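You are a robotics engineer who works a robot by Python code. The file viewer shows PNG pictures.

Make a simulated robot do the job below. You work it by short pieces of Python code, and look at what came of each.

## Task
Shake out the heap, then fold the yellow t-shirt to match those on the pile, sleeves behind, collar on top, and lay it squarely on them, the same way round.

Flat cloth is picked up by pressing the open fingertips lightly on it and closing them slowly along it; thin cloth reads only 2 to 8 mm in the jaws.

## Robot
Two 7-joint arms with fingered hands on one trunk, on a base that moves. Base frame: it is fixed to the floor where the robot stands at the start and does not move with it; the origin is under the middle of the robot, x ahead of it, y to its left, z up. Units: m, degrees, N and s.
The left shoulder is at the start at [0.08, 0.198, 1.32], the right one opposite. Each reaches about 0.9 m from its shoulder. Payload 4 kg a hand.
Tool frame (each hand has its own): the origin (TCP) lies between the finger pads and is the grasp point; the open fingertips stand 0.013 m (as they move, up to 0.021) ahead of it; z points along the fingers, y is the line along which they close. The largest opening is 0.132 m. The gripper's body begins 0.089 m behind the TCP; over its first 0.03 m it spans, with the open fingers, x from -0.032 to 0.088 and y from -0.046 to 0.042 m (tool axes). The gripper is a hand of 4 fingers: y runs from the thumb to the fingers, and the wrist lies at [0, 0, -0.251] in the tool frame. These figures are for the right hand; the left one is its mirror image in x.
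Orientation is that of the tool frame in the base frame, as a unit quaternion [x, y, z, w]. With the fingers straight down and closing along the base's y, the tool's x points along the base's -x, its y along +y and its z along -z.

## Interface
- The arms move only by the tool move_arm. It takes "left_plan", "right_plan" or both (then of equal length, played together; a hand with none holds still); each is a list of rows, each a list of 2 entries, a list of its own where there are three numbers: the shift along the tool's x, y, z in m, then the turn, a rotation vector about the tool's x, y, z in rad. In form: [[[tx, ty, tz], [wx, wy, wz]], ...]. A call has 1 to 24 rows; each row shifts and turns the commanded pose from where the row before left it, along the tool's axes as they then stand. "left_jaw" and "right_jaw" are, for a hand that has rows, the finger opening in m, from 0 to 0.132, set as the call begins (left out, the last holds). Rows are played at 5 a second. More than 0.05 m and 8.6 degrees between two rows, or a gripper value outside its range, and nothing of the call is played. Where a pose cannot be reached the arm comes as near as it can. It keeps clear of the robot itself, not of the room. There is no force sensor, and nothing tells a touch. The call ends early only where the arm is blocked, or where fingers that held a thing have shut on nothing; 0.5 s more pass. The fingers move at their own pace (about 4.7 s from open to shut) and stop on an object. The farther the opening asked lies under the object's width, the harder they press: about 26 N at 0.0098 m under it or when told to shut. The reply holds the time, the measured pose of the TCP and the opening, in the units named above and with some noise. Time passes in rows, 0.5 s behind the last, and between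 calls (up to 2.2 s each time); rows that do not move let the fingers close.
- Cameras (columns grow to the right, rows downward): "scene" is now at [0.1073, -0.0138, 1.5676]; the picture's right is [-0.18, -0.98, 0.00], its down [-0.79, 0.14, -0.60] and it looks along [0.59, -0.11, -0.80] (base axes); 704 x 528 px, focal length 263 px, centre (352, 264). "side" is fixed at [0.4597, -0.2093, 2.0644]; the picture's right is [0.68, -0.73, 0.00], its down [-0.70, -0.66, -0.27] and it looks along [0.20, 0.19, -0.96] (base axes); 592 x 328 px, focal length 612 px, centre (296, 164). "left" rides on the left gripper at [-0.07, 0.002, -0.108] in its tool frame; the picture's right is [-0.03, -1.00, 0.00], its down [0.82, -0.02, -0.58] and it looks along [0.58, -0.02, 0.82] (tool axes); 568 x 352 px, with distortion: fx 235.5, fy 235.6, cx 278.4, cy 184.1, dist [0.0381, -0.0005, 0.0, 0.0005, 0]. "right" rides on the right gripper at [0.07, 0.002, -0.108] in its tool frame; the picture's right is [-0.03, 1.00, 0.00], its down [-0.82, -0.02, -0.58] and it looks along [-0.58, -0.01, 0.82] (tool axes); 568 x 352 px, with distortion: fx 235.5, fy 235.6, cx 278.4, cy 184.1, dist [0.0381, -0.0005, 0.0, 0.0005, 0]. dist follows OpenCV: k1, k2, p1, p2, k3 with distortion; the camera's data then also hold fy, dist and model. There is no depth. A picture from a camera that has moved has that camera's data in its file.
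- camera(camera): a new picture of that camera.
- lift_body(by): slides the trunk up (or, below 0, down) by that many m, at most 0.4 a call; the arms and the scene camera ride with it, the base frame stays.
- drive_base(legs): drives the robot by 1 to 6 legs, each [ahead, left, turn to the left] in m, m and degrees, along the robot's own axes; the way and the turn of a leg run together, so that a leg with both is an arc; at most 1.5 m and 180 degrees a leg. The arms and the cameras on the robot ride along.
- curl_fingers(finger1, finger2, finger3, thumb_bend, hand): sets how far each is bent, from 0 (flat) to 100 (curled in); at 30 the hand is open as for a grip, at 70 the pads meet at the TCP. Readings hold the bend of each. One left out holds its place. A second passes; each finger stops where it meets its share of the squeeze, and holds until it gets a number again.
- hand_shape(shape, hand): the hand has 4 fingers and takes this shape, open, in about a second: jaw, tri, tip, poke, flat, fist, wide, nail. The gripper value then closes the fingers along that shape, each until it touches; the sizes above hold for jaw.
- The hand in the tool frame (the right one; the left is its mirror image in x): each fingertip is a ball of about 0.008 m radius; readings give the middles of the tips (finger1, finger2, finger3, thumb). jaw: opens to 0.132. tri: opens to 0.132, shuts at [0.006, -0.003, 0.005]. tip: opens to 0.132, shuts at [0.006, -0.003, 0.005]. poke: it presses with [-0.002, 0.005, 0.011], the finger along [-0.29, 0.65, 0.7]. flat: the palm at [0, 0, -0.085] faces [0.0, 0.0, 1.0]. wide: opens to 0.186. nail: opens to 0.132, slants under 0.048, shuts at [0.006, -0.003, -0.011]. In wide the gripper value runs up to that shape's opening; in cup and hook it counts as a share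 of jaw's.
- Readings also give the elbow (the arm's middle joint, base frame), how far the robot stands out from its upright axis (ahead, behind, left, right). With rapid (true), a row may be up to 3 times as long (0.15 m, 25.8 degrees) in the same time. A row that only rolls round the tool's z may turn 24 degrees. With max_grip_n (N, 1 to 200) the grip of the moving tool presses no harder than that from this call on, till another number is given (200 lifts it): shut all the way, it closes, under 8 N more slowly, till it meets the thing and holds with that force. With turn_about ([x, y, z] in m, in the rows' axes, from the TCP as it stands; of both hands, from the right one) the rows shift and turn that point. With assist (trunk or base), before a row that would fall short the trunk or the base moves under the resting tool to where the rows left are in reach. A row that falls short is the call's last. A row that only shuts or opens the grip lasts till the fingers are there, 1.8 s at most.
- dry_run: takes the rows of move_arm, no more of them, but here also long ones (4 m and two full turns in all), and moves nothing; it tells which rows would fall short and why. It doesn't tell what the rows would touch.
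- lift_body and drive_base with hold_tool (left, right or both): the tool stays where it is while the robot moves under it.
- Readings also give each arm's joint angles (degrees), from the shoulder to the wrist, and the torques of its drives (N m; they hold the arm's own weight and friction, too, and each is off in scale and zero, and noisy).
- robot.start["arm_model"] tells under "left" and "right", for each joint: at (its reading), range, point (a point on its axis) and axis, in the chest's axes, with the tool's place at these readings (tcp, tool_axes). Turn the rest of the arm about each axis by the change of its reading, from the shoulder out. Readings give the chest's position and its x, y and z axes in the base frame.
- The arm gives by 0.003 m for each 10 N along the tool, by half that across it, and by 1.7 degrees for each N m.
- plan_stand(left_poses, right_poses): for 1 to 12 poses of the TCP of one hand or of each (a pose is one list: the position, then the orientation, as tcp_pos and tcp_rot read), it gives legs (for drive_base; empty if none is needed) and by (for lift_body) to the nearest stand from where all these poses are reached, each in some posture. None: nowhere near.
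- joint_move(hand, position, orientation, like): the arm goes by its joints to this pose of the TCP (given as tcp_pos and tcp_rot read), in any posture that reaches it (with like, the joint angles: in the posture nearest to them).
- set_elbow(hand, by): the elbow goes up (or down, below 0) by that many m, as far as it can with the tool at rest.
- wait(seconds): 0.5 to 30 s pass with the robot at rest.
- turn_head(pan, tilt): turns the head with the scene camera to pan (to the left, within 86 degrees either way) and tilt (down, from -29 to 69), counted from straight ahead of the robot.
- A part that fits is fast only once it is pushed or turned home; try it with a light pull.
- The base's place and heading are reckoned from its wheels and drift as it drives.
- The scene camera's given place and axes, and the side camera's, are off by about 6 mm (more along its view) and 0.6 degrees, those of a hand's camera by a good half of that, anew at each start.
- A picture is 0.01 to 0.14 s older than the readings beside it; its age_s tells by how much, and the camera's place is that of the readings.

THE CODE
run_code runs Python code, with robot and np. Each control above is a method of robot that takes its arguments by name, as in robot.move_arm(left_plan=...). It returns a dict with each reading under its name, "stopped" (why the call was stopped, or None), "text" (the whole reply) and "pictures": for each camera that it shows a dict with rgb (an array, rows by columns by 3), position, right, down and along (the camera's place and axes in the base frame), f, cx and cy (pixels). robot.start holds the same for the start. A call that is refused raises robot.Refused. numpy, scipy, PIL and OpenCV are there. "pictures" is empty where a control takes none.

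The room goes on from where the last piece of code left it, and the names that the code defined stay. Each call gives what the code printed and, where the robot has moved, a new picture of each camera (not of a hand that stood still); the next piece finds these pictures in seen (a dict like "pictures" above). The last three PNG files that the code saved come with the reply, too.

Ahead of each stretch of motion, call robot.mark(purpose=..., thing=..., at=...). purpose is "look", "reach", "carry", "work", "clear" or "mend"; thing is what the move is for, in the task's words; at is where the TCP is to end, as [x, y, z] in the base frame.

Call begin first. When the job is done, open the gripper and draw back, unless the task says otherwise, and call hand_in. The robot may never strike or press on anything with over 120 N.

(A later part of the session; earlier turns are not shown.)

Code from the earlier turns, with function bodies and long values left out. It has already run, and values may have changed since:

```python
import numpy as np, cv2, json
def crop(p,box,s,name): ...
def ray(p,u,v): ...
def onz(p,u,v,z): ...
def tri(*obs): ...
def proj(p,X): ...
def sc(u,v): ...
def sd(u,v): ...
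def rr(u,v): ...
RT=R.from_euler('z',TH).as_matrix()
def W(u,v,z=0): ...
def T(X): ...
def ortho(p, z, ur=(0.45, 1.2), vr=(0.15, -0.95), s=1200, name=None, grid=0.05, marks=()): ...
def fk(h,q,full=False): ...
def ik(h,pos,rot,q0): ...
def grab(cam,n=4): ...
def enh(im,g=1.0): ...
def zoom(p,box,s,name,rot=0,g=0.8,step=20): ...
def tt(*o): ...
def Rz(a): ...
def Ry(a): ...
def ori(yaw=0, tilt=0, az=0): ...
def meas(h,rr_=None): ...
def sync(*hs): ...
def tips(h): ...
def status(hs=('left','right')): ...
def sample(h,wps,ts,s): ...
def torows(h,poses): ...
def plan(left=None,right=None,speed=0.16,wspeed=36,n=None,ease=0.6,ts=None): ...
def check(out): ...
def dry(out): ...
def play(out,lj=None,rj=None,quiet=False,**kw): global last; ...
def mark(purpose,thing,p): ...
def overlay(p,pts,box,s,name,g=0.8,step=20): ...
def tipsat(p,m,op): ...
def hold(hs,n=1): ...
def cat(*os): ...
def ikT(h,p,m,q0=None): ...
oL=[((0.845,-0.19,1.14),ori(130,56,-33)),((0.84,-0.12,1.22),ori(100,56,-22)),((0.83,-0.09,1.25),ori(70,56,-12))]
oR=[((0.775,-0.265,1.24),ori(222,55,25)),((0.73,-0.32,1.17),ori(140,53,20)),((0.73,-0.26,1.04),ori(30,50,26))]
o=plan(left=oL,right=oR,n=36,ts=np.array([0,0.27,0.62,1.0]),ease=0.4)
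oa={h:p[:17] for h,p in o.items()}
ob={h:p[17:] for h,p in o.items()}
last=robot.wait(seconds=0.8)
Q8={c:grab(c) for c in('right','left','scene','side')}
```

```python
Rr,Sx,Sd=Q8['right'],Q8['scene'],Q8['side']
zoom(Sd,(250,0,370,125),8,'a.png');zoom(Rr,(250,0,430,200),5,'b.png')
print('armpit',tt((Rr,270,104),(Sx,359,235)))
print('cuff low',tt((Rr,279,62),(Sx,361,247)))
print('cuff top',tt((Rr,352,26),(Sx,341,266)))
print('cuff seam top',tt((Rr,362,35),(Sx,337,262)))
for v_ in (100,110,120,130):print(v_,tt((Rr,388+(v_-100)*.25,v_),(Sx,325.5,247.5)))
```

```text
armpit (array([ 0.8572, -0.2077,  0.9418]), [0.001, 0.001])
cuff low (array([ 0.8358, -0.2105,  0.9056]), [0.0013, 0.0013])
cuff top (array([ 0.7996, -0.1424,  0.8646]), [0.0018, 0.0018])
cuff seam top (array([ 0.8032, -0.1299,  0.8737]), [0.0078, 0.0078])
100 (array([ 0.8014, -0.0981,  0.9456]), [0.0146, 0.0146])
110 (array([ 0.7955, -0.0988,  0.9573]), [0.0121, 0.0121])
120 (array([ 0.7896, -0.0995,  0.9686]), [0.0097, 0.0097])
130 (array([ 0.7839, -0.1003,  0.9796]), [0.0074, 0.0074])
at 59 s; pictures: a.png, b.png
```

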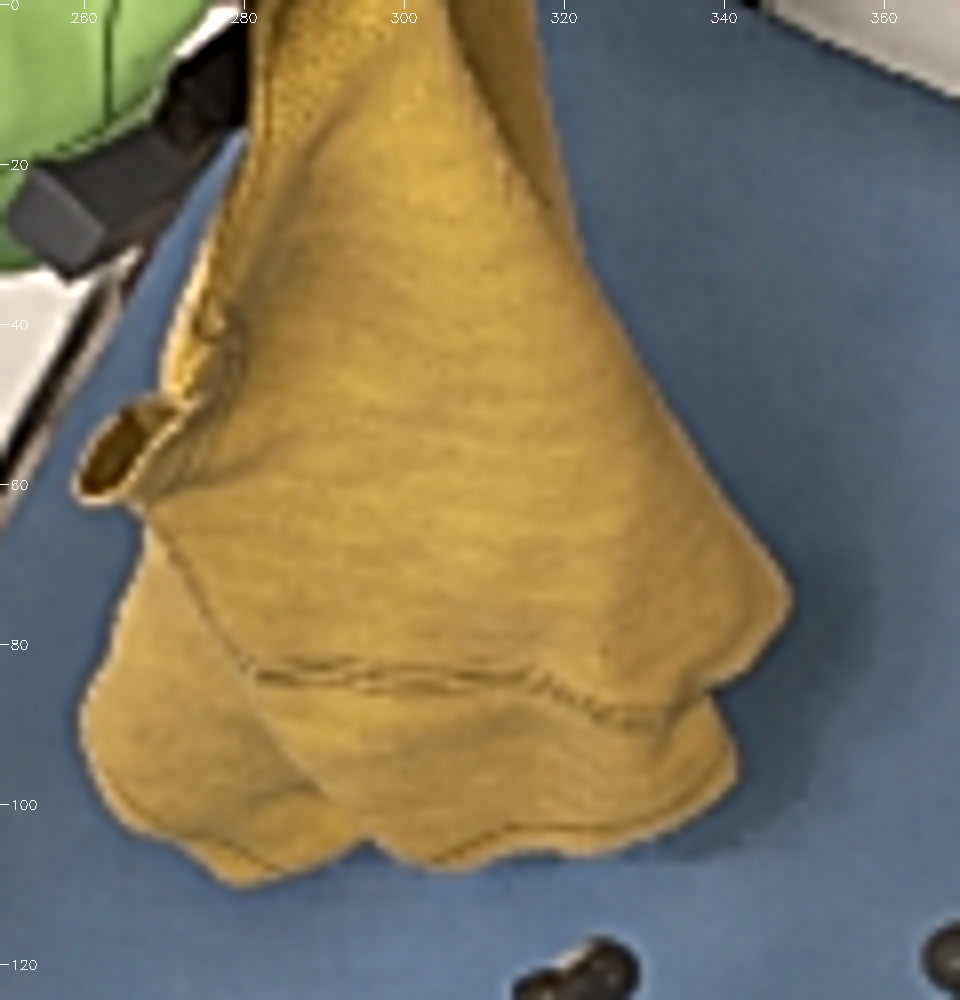

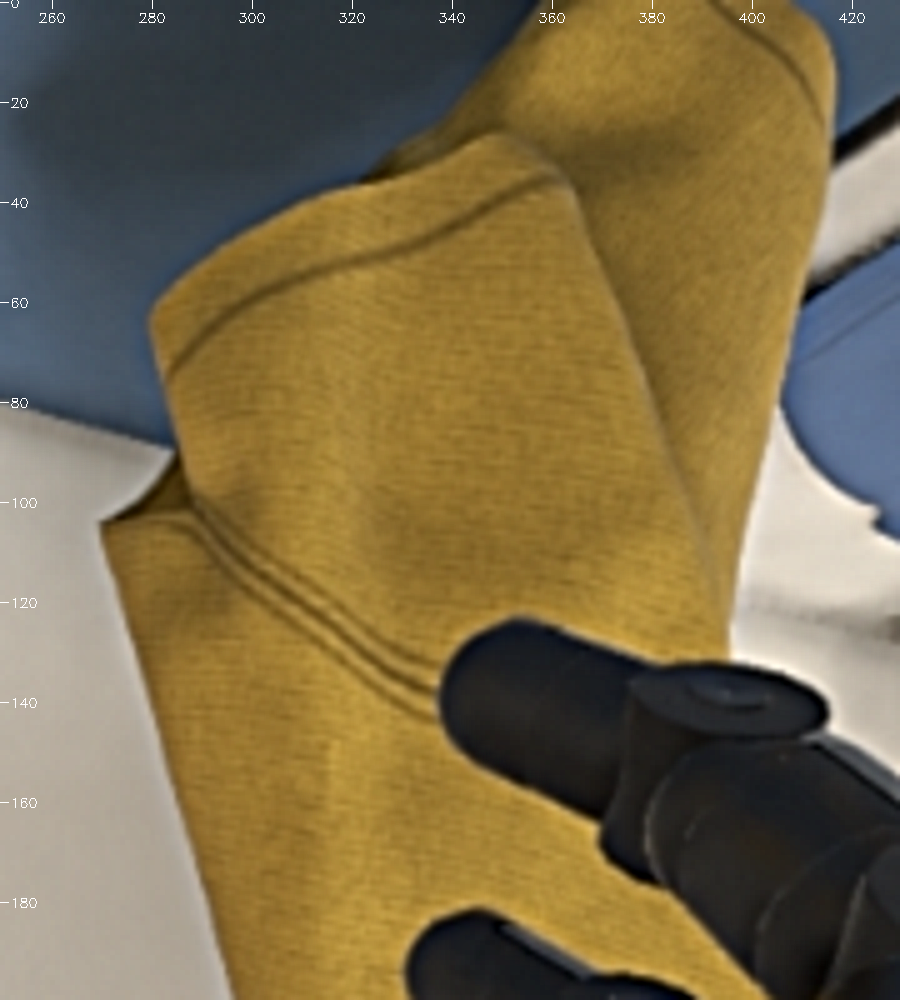

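```python
print('shoulder',tt((Sx,326,247.5),(Sd,281,84)),'armpit',tt((Sx,359,235),(Sd,348,74)))
o=plan(left=[((0.85,-0.13,1.25),ori(120,57,6))],right=[((0.735,-0.205,1.015),ori(10,52,10))],n=9);check(o);dry(o)
```

```text
shoulder (array([ 0.7744, -0.1033,  1.0044]), [0.0015, 0.0015]) armpit (array([ 0.8793, -0.203 ,  0.9229]), [0.0092, 0.0092])
left 9 rows; end q [-37.  21.  49.  82. 100. 126.  -1.] maxstep 7 bad []
right 9 rows; end q [-16.  -5.  -5. 146. 144. 101.  63.] maxstep 18 bad []
every row is in reach
left fingertips at the last pose, as now bent (base frame): [[0.843, 0.124, 1.232], [0.865, 0.1, 1.247], [0.869, 0.107, 1.258], [0.847, 0.133, 1.243]]
right fingertips at the last pose, as now bent (base frame): [[0.74, 0.042, 1.0], [0.759, 0.052, 1.028], [0.793, -0.016, 1.029], [0.773, -0.026, 0.999]]
at 59 s; pictures: scene, side
```

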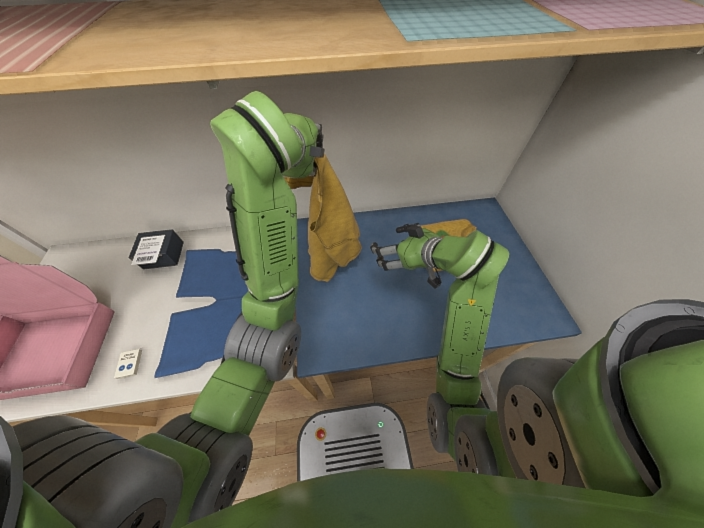

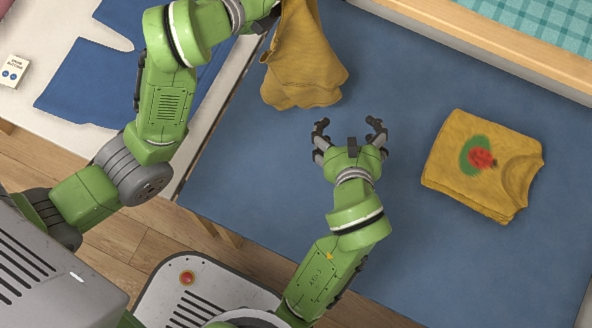

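```python
o=plan(left=[((0.85,-0.13,1.25),ori(122,57,0))],right=[((0.735,-0.205,1.015),ori(10,50,10))],n=10);check(o)
mark('reach','yellow t-shirt (other shoulder)',(0.81,-0.17,1.0))
play(o,rj=0.046)
last=robot.wait(seconds=1.0)
Q9={c:grab(c) for c in('right','left','scene','side')}
zoom(Q9['scene'],(280,110,440,300),5,'a.png')
zoom(Q9['right'],(130,0,430,330),3.2,'b.png',step=20,rot=0)
zoom(Q9['side'],(250,0,400,150),6,'c.png')
```

```text
left 10 rows; end q [-35.  20.  48.  86. 107. 126.   2.] maxstep 7 bad []
right 10 rows; end q [-16.  -3.  -5. 146. 142. 106.  61.] maxstep 19 bad []
t 61.3 stopped None chest [ 0.2391 -0.1064  1.3164]
left [ 0.8497 -0.1304  1.2505] err [-0.0003 -0.0004  0.0005] ang 0.4 jaw 0.0 q [-34.9, 19.6, 48.8, 85.9, 106.1, 126.4, 1.6]
right [ 0.7344 -0.2039  1.0178] err [-0.0006  0.0011  0.0028] ang 0.2 jaw 0.0458 q [-16.4, -10.9, 9.4, 138.3, 141.6, 105.2, 61.3]
at 63 s; pictures: scene, right, left, side, a.png, b.png, c.png
```

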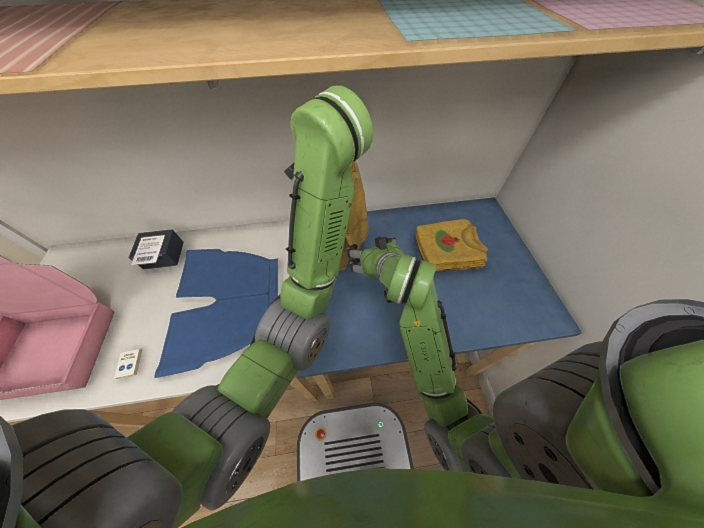

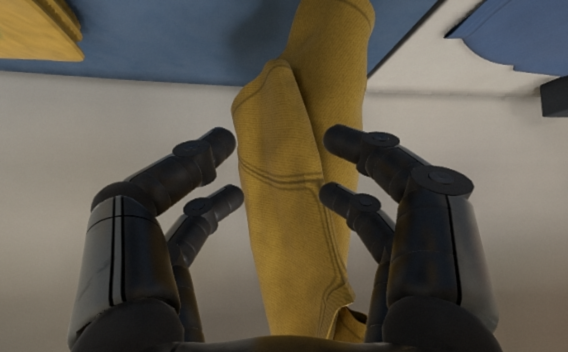

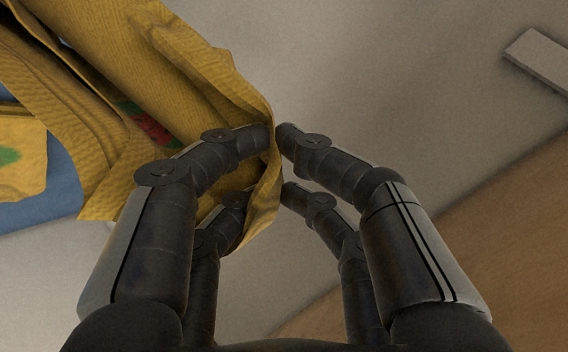

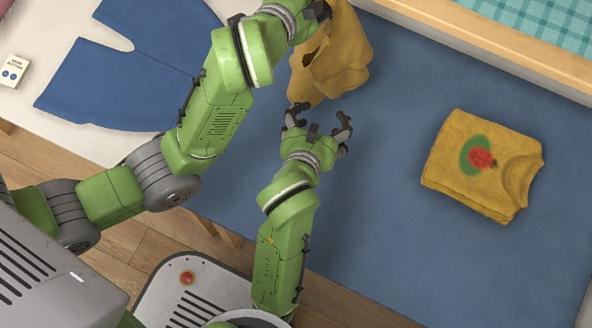

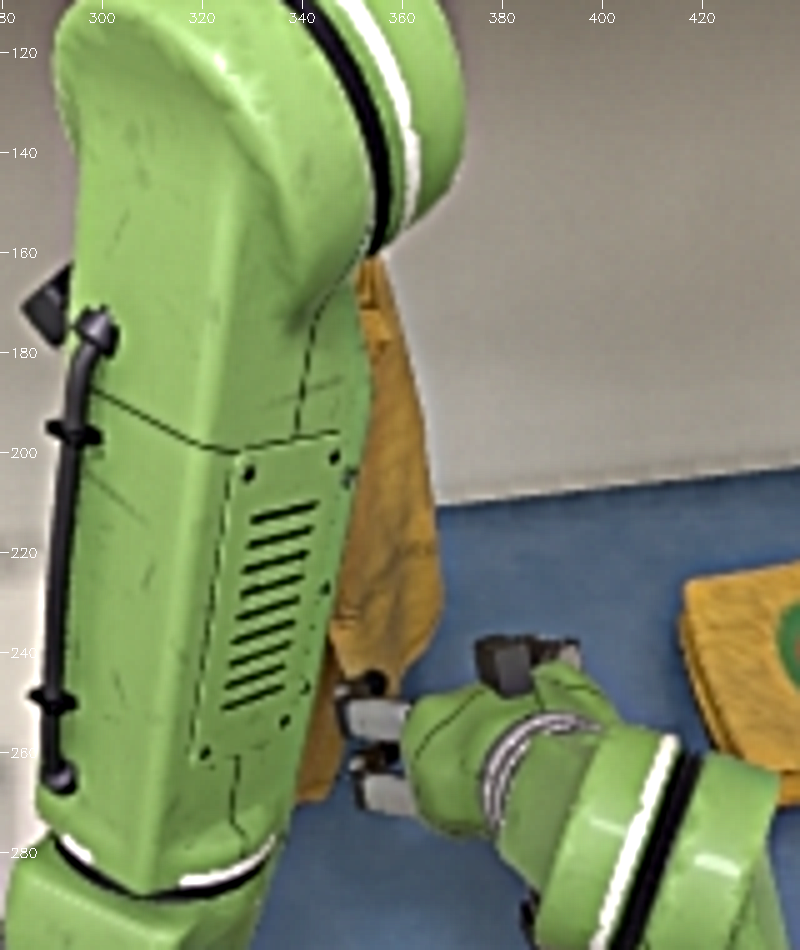

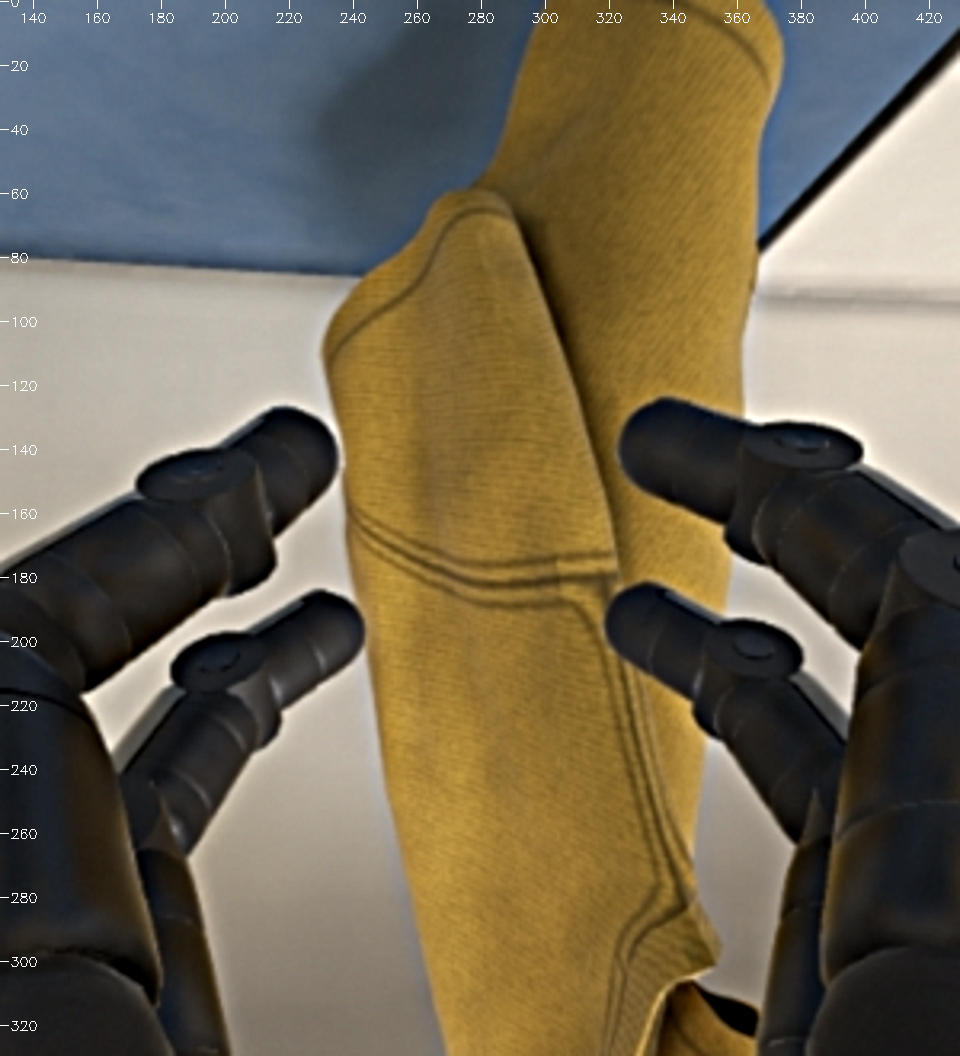

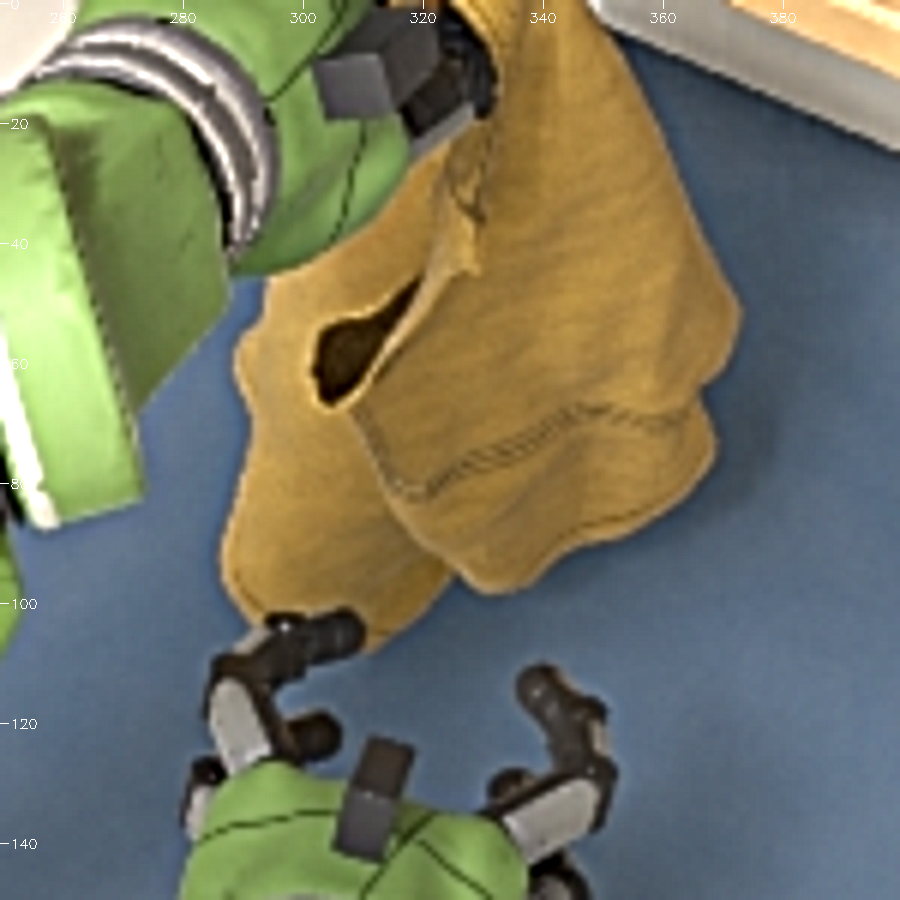

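```python
Rr,Sx,Sd=Q9['right'],Q9['scene'],Q9['side']
print('shoulder',tt((Rr,321,177),(Sd,315.5,82)),tt((Rr,321,177),(Sd,315.5,82),(Sx,346,236)))
print('armhole mid',tt((Rr,285,182),(Sd,333,75)))
print('armhole low',tt((Rr,240,161),(Sd,363,69)))
print('neck',tt((Rr,354,298),(Sd,304,66)))
print('cuff top',tt((Rr,283,59),(Sd,331,98)))
print('hem',tt((Rr,374,18),(Sd,289,99)))
# side camera's offset, from the right fingertips
print(proj(Sd,tips('right')@RT.T))
```

```text
shoulder (array([ 0.8046, -0.1575,  1.0111]), [0.0014, 0.0014]) (array([ 0.8023, -0.1593,  1.0113]), [0.0023, 0.0025, 0.003])
armhole mid (array([ 0.8316, -0.1825,  1.0128]), [0.0004, 0.0004])
armhole low (array([ 0.881 , -0.2249,  0.9837]), [0.0009, 0.0009])
neck (array([ 0.7843, -0.1424,  1.1051]), [0.0014, 0.0014])
cuff top (array([ 0.8379, -0.1819,  0.8852]), [0.0007, 0.0007])
hem (array([ 0.8051, -0.1006,  0.8607]), [0.001, 0.001])
[[303.2622 125.3274]
 [306.8767 108.6636]
 [340.0495 118.0536]
 [335.1047 135.1489]]
at 63 s; pictures: none, as the robot has not moved
```

```python
m=ori(0,64,3);g=np.array([0.830,-0.171,0.998]);pre=g+np.array([-0.05,0.004,0.004])
o=plan(right=[(pre,m),(g,m)],speed=0.08);check(o)
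t_=robot.dry_run(right_plan=torows('right',o['right'])[0])['text'];print(t_)
if t_.startswith('every row'):
    mark('reach','yellow t-shirt (other shoulder)',g)
    play(o,rj=0.038)
    last=robot.wait(seconds=0.5)
    Q10={c:grab(c,2) for c in('right','side')}
    zoom(Q10['right'],(130,0,430,330),3.2,'b.png',step=20,rot=0)
    zoom(Q10['side'],(250,0,400,150),6,'c.png')
```

```text
right 7 rows; end q [-23.  -1.   0. 122. 140.  71.  93.] maxstep 11 bad []
every row is in reach
right fingertips at the last pose, as now bent (base frame): [[0.831, 0.099, 0.983], [0.847, 0.103, 1.015], [0.866, 0.044, 1.013], [0.85, 0.04, 0.979]]
t 64.6 stopped None chest [ 0.2396 -0.1062  1.3164]
right [ 0.8298 -0.1708  0.9999] err [-0.0002  0.0002  0.0019] ang 0.4 jaw 0.036 q [-22.9, -1.1, 1.0, 122.3, 139.1, 72.5, 92.2]
at 66 s; pictures: scene, right, side, b.png, c.png
```

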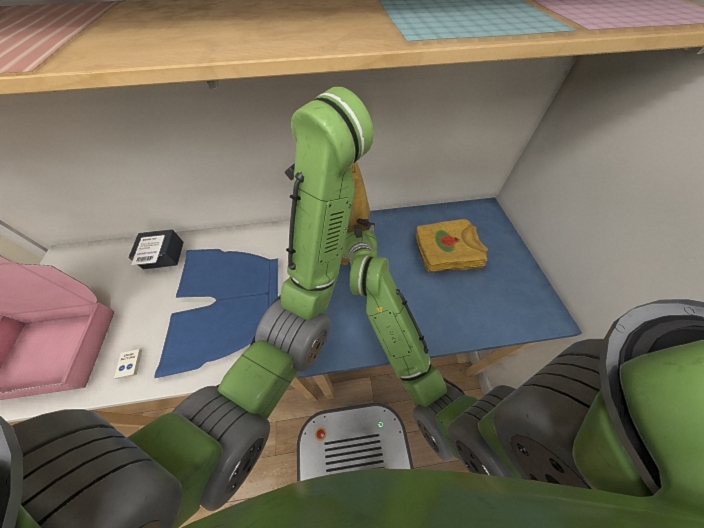

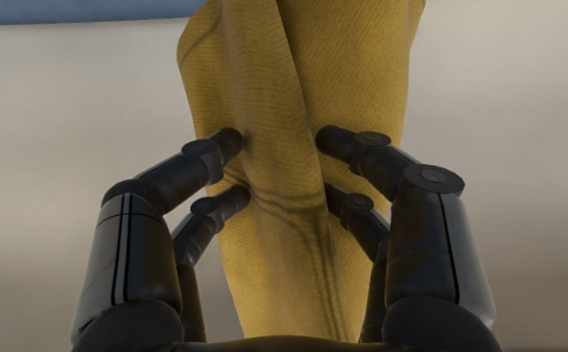

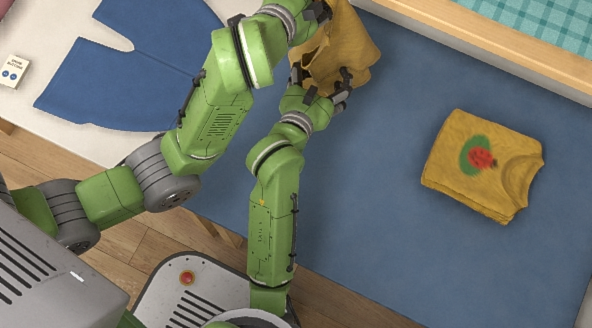

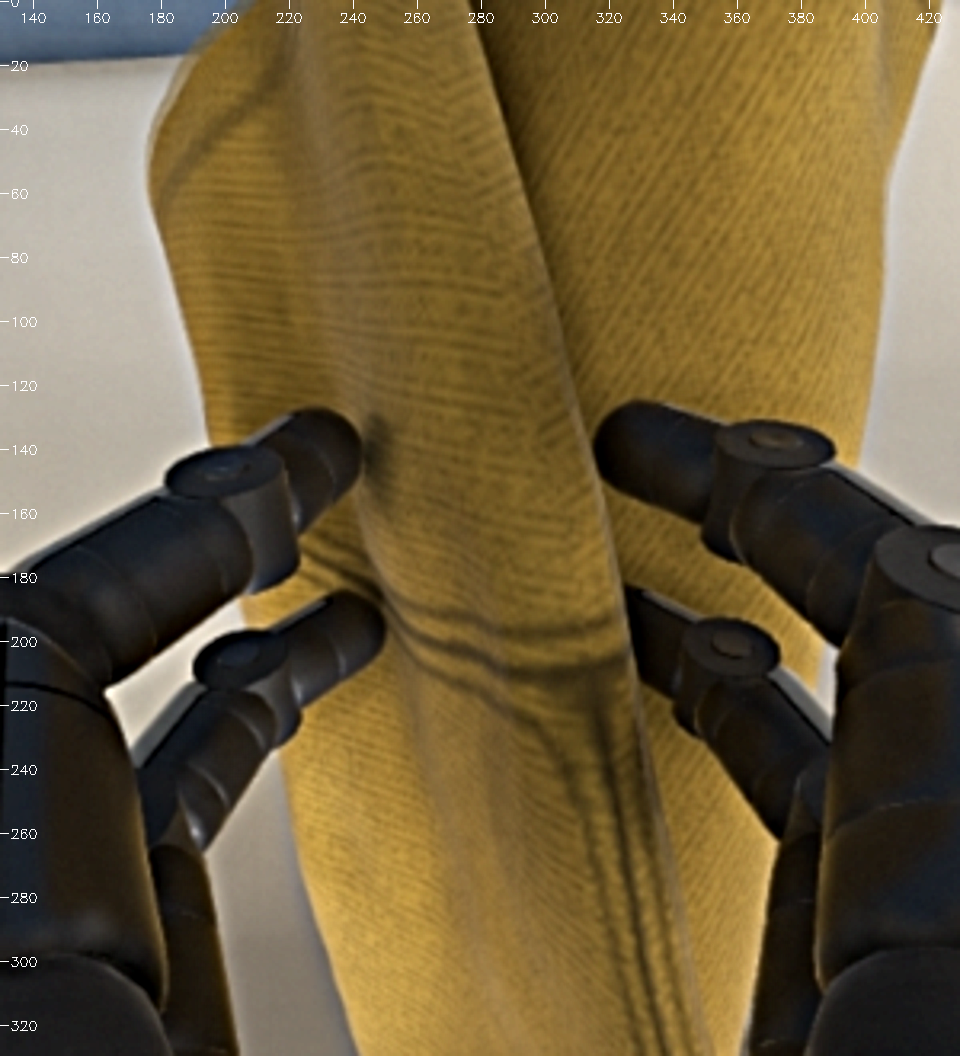

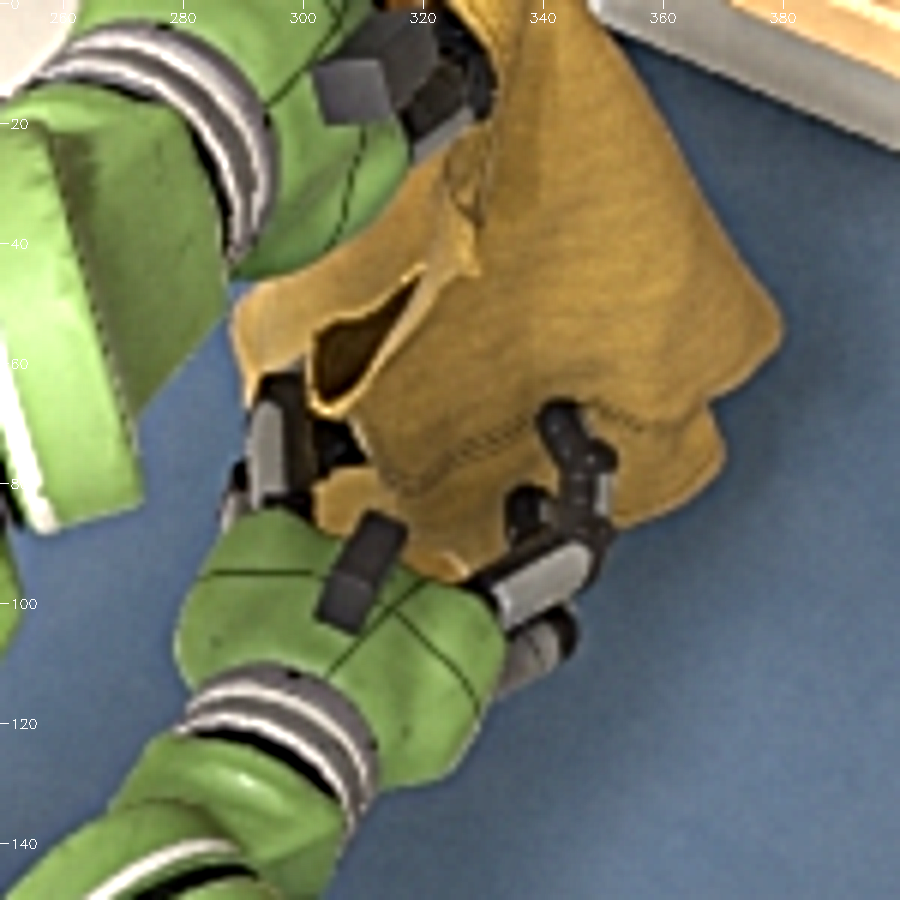

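```python
play(hold(['right'],2),rj=0.0);print(last['right_bend'])
oL=[((0.85,-0.10,1.245),ori(108,58,-2)),((0.85,-0.075,1.24),ori(98,60,-3)),((0.85,-0.06,1.235),ori(90,62,-4))]
oR=[((0.84,-0.25,1.035),ori(30,63,3)),((0.845,-0.315,1.125),ori(62,62,3)),((0.85,-0.335,1.235),ori(90,62,4))]
o=plan(left=oL,right=oR,n=18);check(o)
print([round(float(np.linalg.norm(a[0]-b[0])),3) for a,b in zip(o['left'],o['right'])]);dry(o)
mark('work','yellow t-shirt (spread between the shoulders)',(0.85,-0.335,1.235))
play(o)
last=robot.wait(seconds=0.8)
Q11={c:grab(c,2) for c in('right','left','scene','side')}
zoom(Q11['scene'],(250,100,480,300),5,'a.png')
```

```text
t 69.0 stopped None chest [ 0.2394 -0.1062  1.3164]
right [ 0.8294 -0.1707  1.0002] err [-0.0006  0.0003  0.0022] ang 0.5 jaw 0.0 q [-22.9, -1.1, 1.0, 122.3, 139.0, 72.5, 92.2]
[69.0, 69.0, 70.0, 70.0]
left 18 rows; end q [-24.   7.  51.  98. 124. 116. -27.] maxstep 3 bad []
right 18 rows; end q [  9.  16.  32. 116. 145. 128. -46.] maxstep 10 bad []
[0.256, 0.256, 0.256, 0.256, 0.256, 0.257, 0.259, 0.261, 0.262, 0.264, 0.266, 0.266, 0.267, 0.268, 0.27, 0.272, 0.274, 0.275]
every row is in reach
left fingertips at the last pose, as now bent (base frame): [[0.827, 0.199, 1.22], [0.839, 0.165, 1.227], [0.845, 0.167, 1.239], [0.834, 0.202, 1.234]]
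right fingertips at the last pose, as now bent (base frame): [[0.916, -0.097, 1.225], [0.906, -0.062, 1.228], [0.913, -0.061, 1.241], [0.923, -0.096, 1.237]]
t 73.7 stopped None chest [ 0.2397 -0.1064  1.3164]
left [ 0.8494 -0.0607  1.2353] err [-0.0006 -0.0007  0.0003] ang 0.2 jaw 0.0 q [-24.1, 6.4, 51.5, 97.9, 123.3, 116.8, -26.9]
right [ 0.8492 -0.3342  1.2379] err [-0.0008  0.0008  0.0029] ang 0.3 jaw 0.0 q [8.6, 15.1, 34.6, 114.9, 144.5, 129.3, -46.0]
at 76 s; pictures: scene, right, left, side, a.png
```

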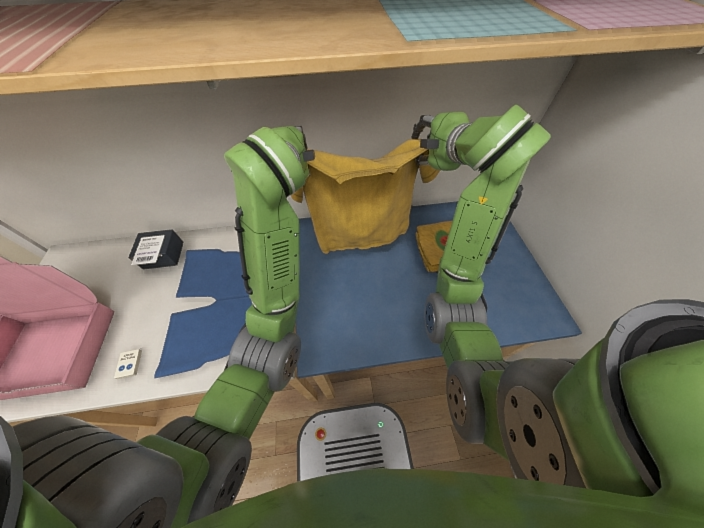

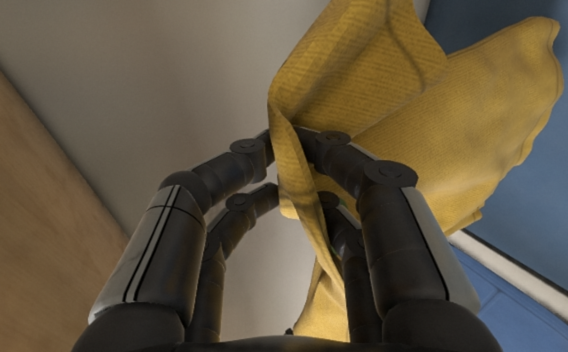

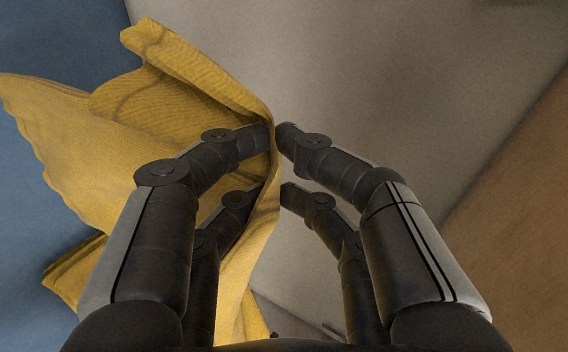

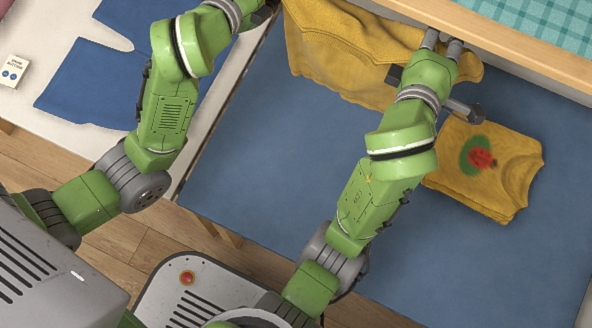

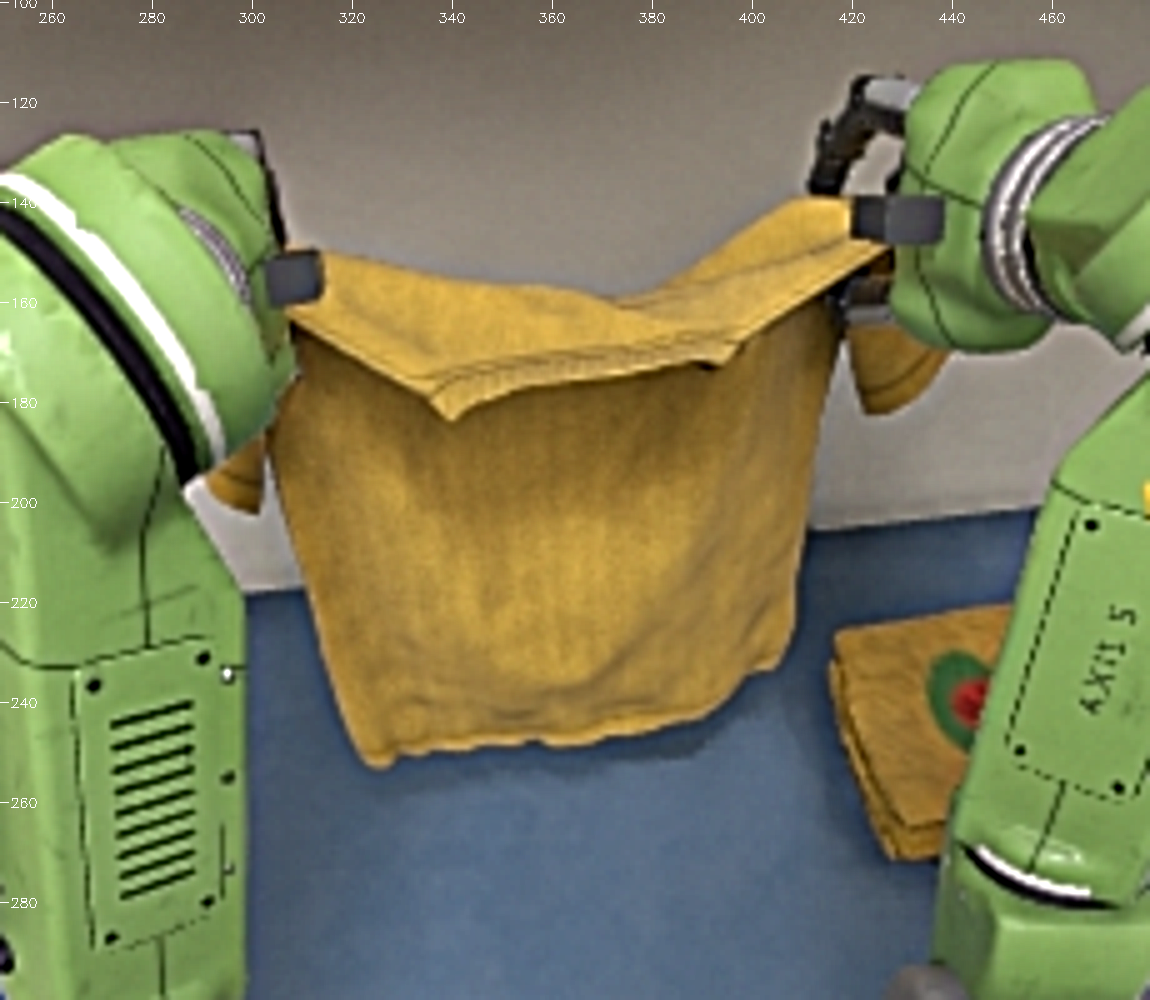

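```python
L,Rr,Sx,Sd=Q11['left'],Q11['right'],Q11['scene'],Q11['side']
print('hem L',tt((Sx,325,252.5),(Sd,293,74)),tt((Sx,325,252.5),(L,1,75)))
print('hem R',tt((Sx,405,232.5),(Rr,556,19)))
print('neck L',tt((Sx,339.5,183.5),(Sd,326,58)))
print('cuff L',tt((Sx,301,202),(L,90,112)))
print('cuff R',tt((Sx,424,182),(Rr,446,68)))
zoom(Sd,(270,0,500,130),5,'a.png');zoom(Rr,(200,0,568,352),3,'b.png');zoom(L,(0,0,368,352),3,'c.png')
```

```text
hem L (array([ 0.8463, -0.0936,  0.8897]), [0.0047, 0.0047]) (array([ 0.8818, -0.0936,  0.8348]), [0.003, 0.003])
hem R (array([ 0.8872, -0.3657,  0.8946]), [0.0015, 0.0015])
neck L (array([ 0.7848, -0.1671,  1.1902]), [0.0186, 0.0186])
cuff L (array([ 0.8353, -0.0547,  1.1097]), [0.0045, 0.0045])
cuff R (array([ 0.8475, -0.3675,  1.127 ]), [0.0032, 0.0032])
at 76 s; pictures: a.png, b.png, c.png
```

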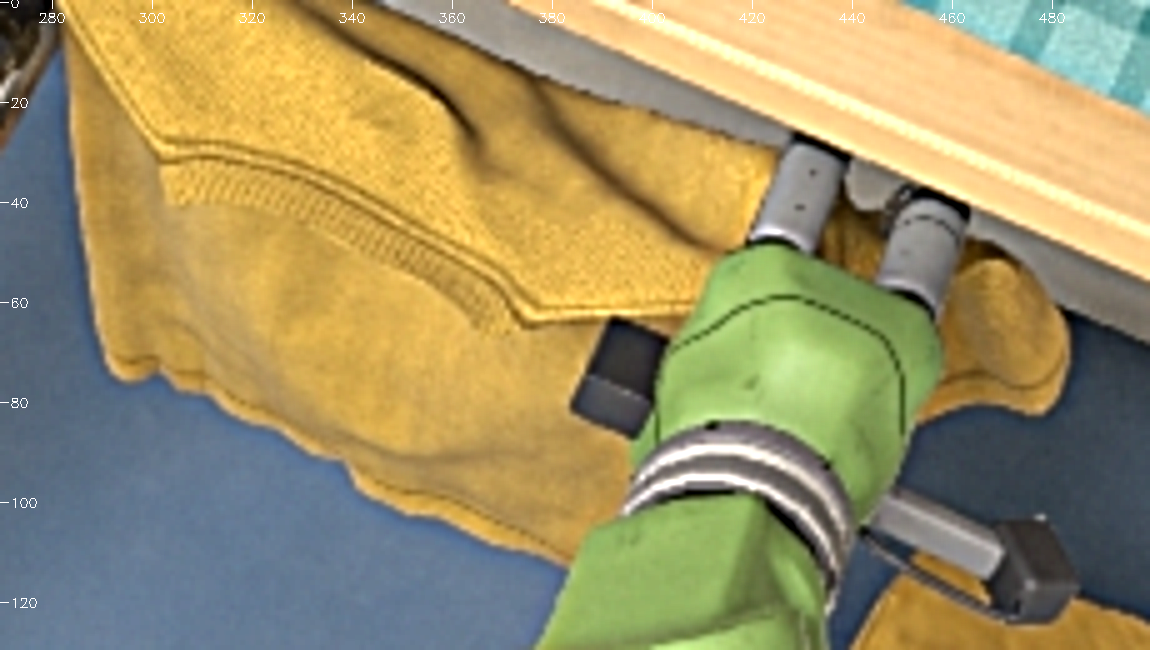

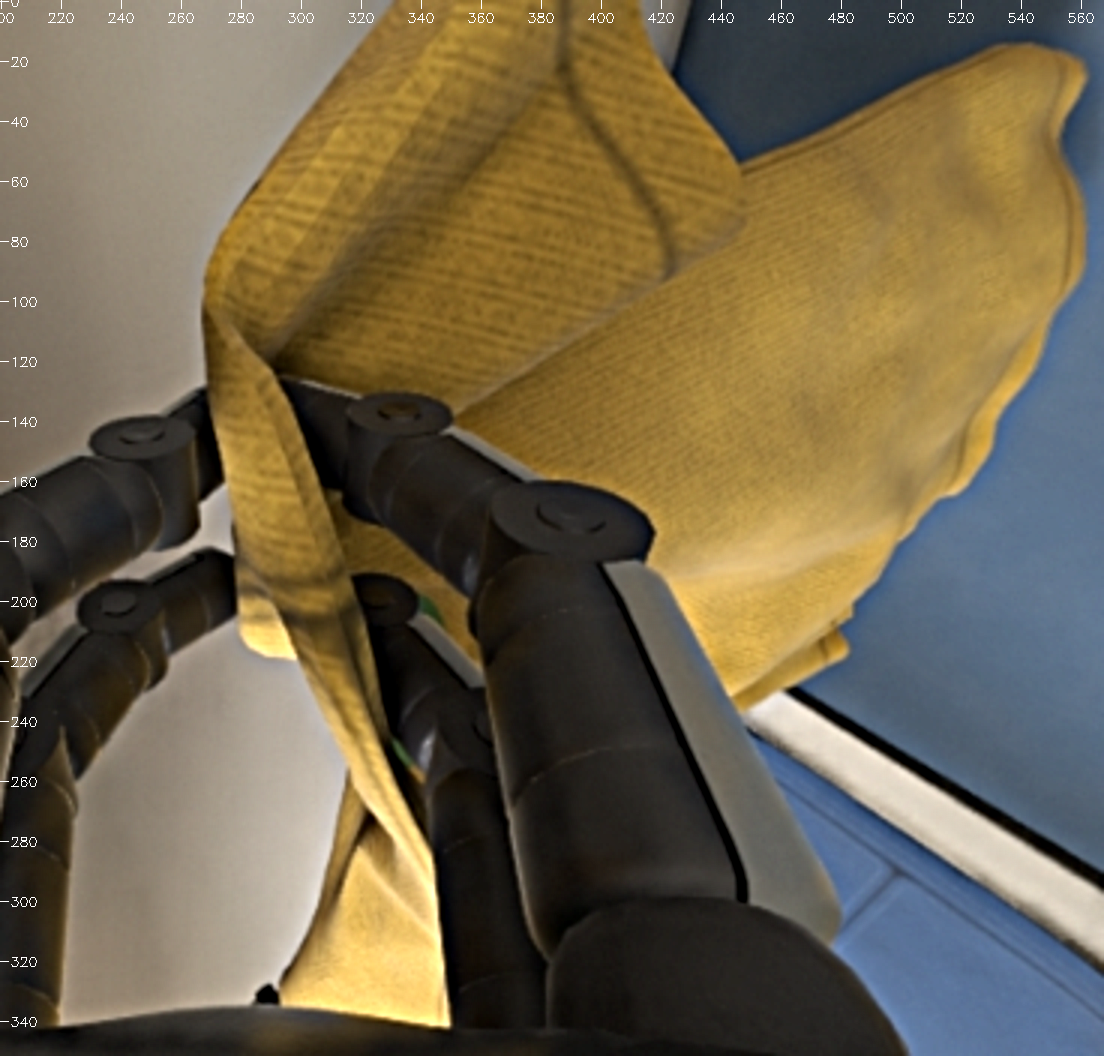

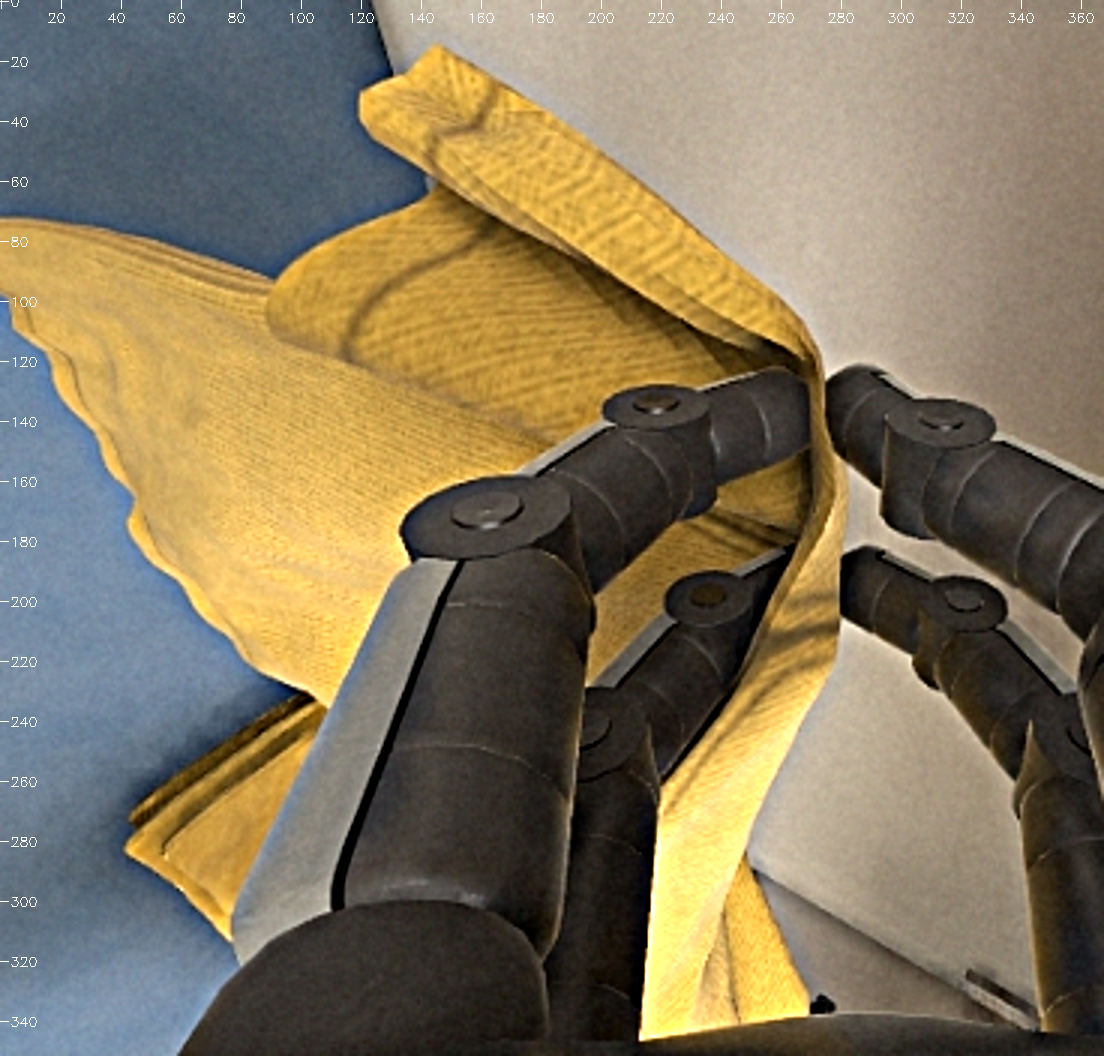

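```python
VC=-0.19;HW=0.147
mL=ori(90,55,-3);mR=ori(90,55,3)
def both(u,z,hw=None,vc=None):
    hw=HW if hw is None else hw;vc=VC if vc is None else vc
    return np.array([u,vc+hw,z]),np.array([u,vc-hw,z])
a,b=both(0.85,1.205)
o1=plan(left=[(a,mL)],right=[(b,mR)],n=4)
mark('work','yellow t-shirt (shake out)',b)
play(o1,quiet=True)
seq=[(0.875,1.24)]*2+[(0.825,1.16)]*2+[(0.875,1.24)]*2+[(0.825,1.16)]*2+[(0.875,1.24)]*2+[(0.85,1.19)]*2
sh={'left':[(both(*s)[0],mL) for s in seq],'right':[(both(*s)[1],mR) for s in seq]}
check(sh);play(sh,rapid=True)
last=robot.wait(seconds=1.2)
Q12={c:grab(c,2) for c in('right','left','scene','side')}
zoom(Q12['scene'],(250,110,480,310),5,'a.png');zoom(Q12['side'],(260,0,500,150),5,'b.png')
```

```text
left 12 rows; end q [-21.   5.  50.  97. 124. 121. -30.] maxstep 17 bad []
right 12 rows; end q [  8.  13.  34. 112. 141. 131. -49.] maxstep 16 bad []
t 80.9 stopped None chest [ 0.2407 -0.1064  1.3164]
left [ 0.8482 -0.043   1.1902] err [-0.0018 -0.      0.0002] ang 0.3 jaw 0.0 q [-21.2, 3.4, 52.6, 95.6, 123.7, 121.0, -29.8]
right [ 0.8484 -0.336   1.1928] err [-0.0016  0.001   0.0028] ang 0.5 jaw 0.0 q [7.6, 11.3, 37.0, 110.8, 140.3, 131.9, -49.3]
at 83 s; pictures: scene, right, left, side, a.png, b.png
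```

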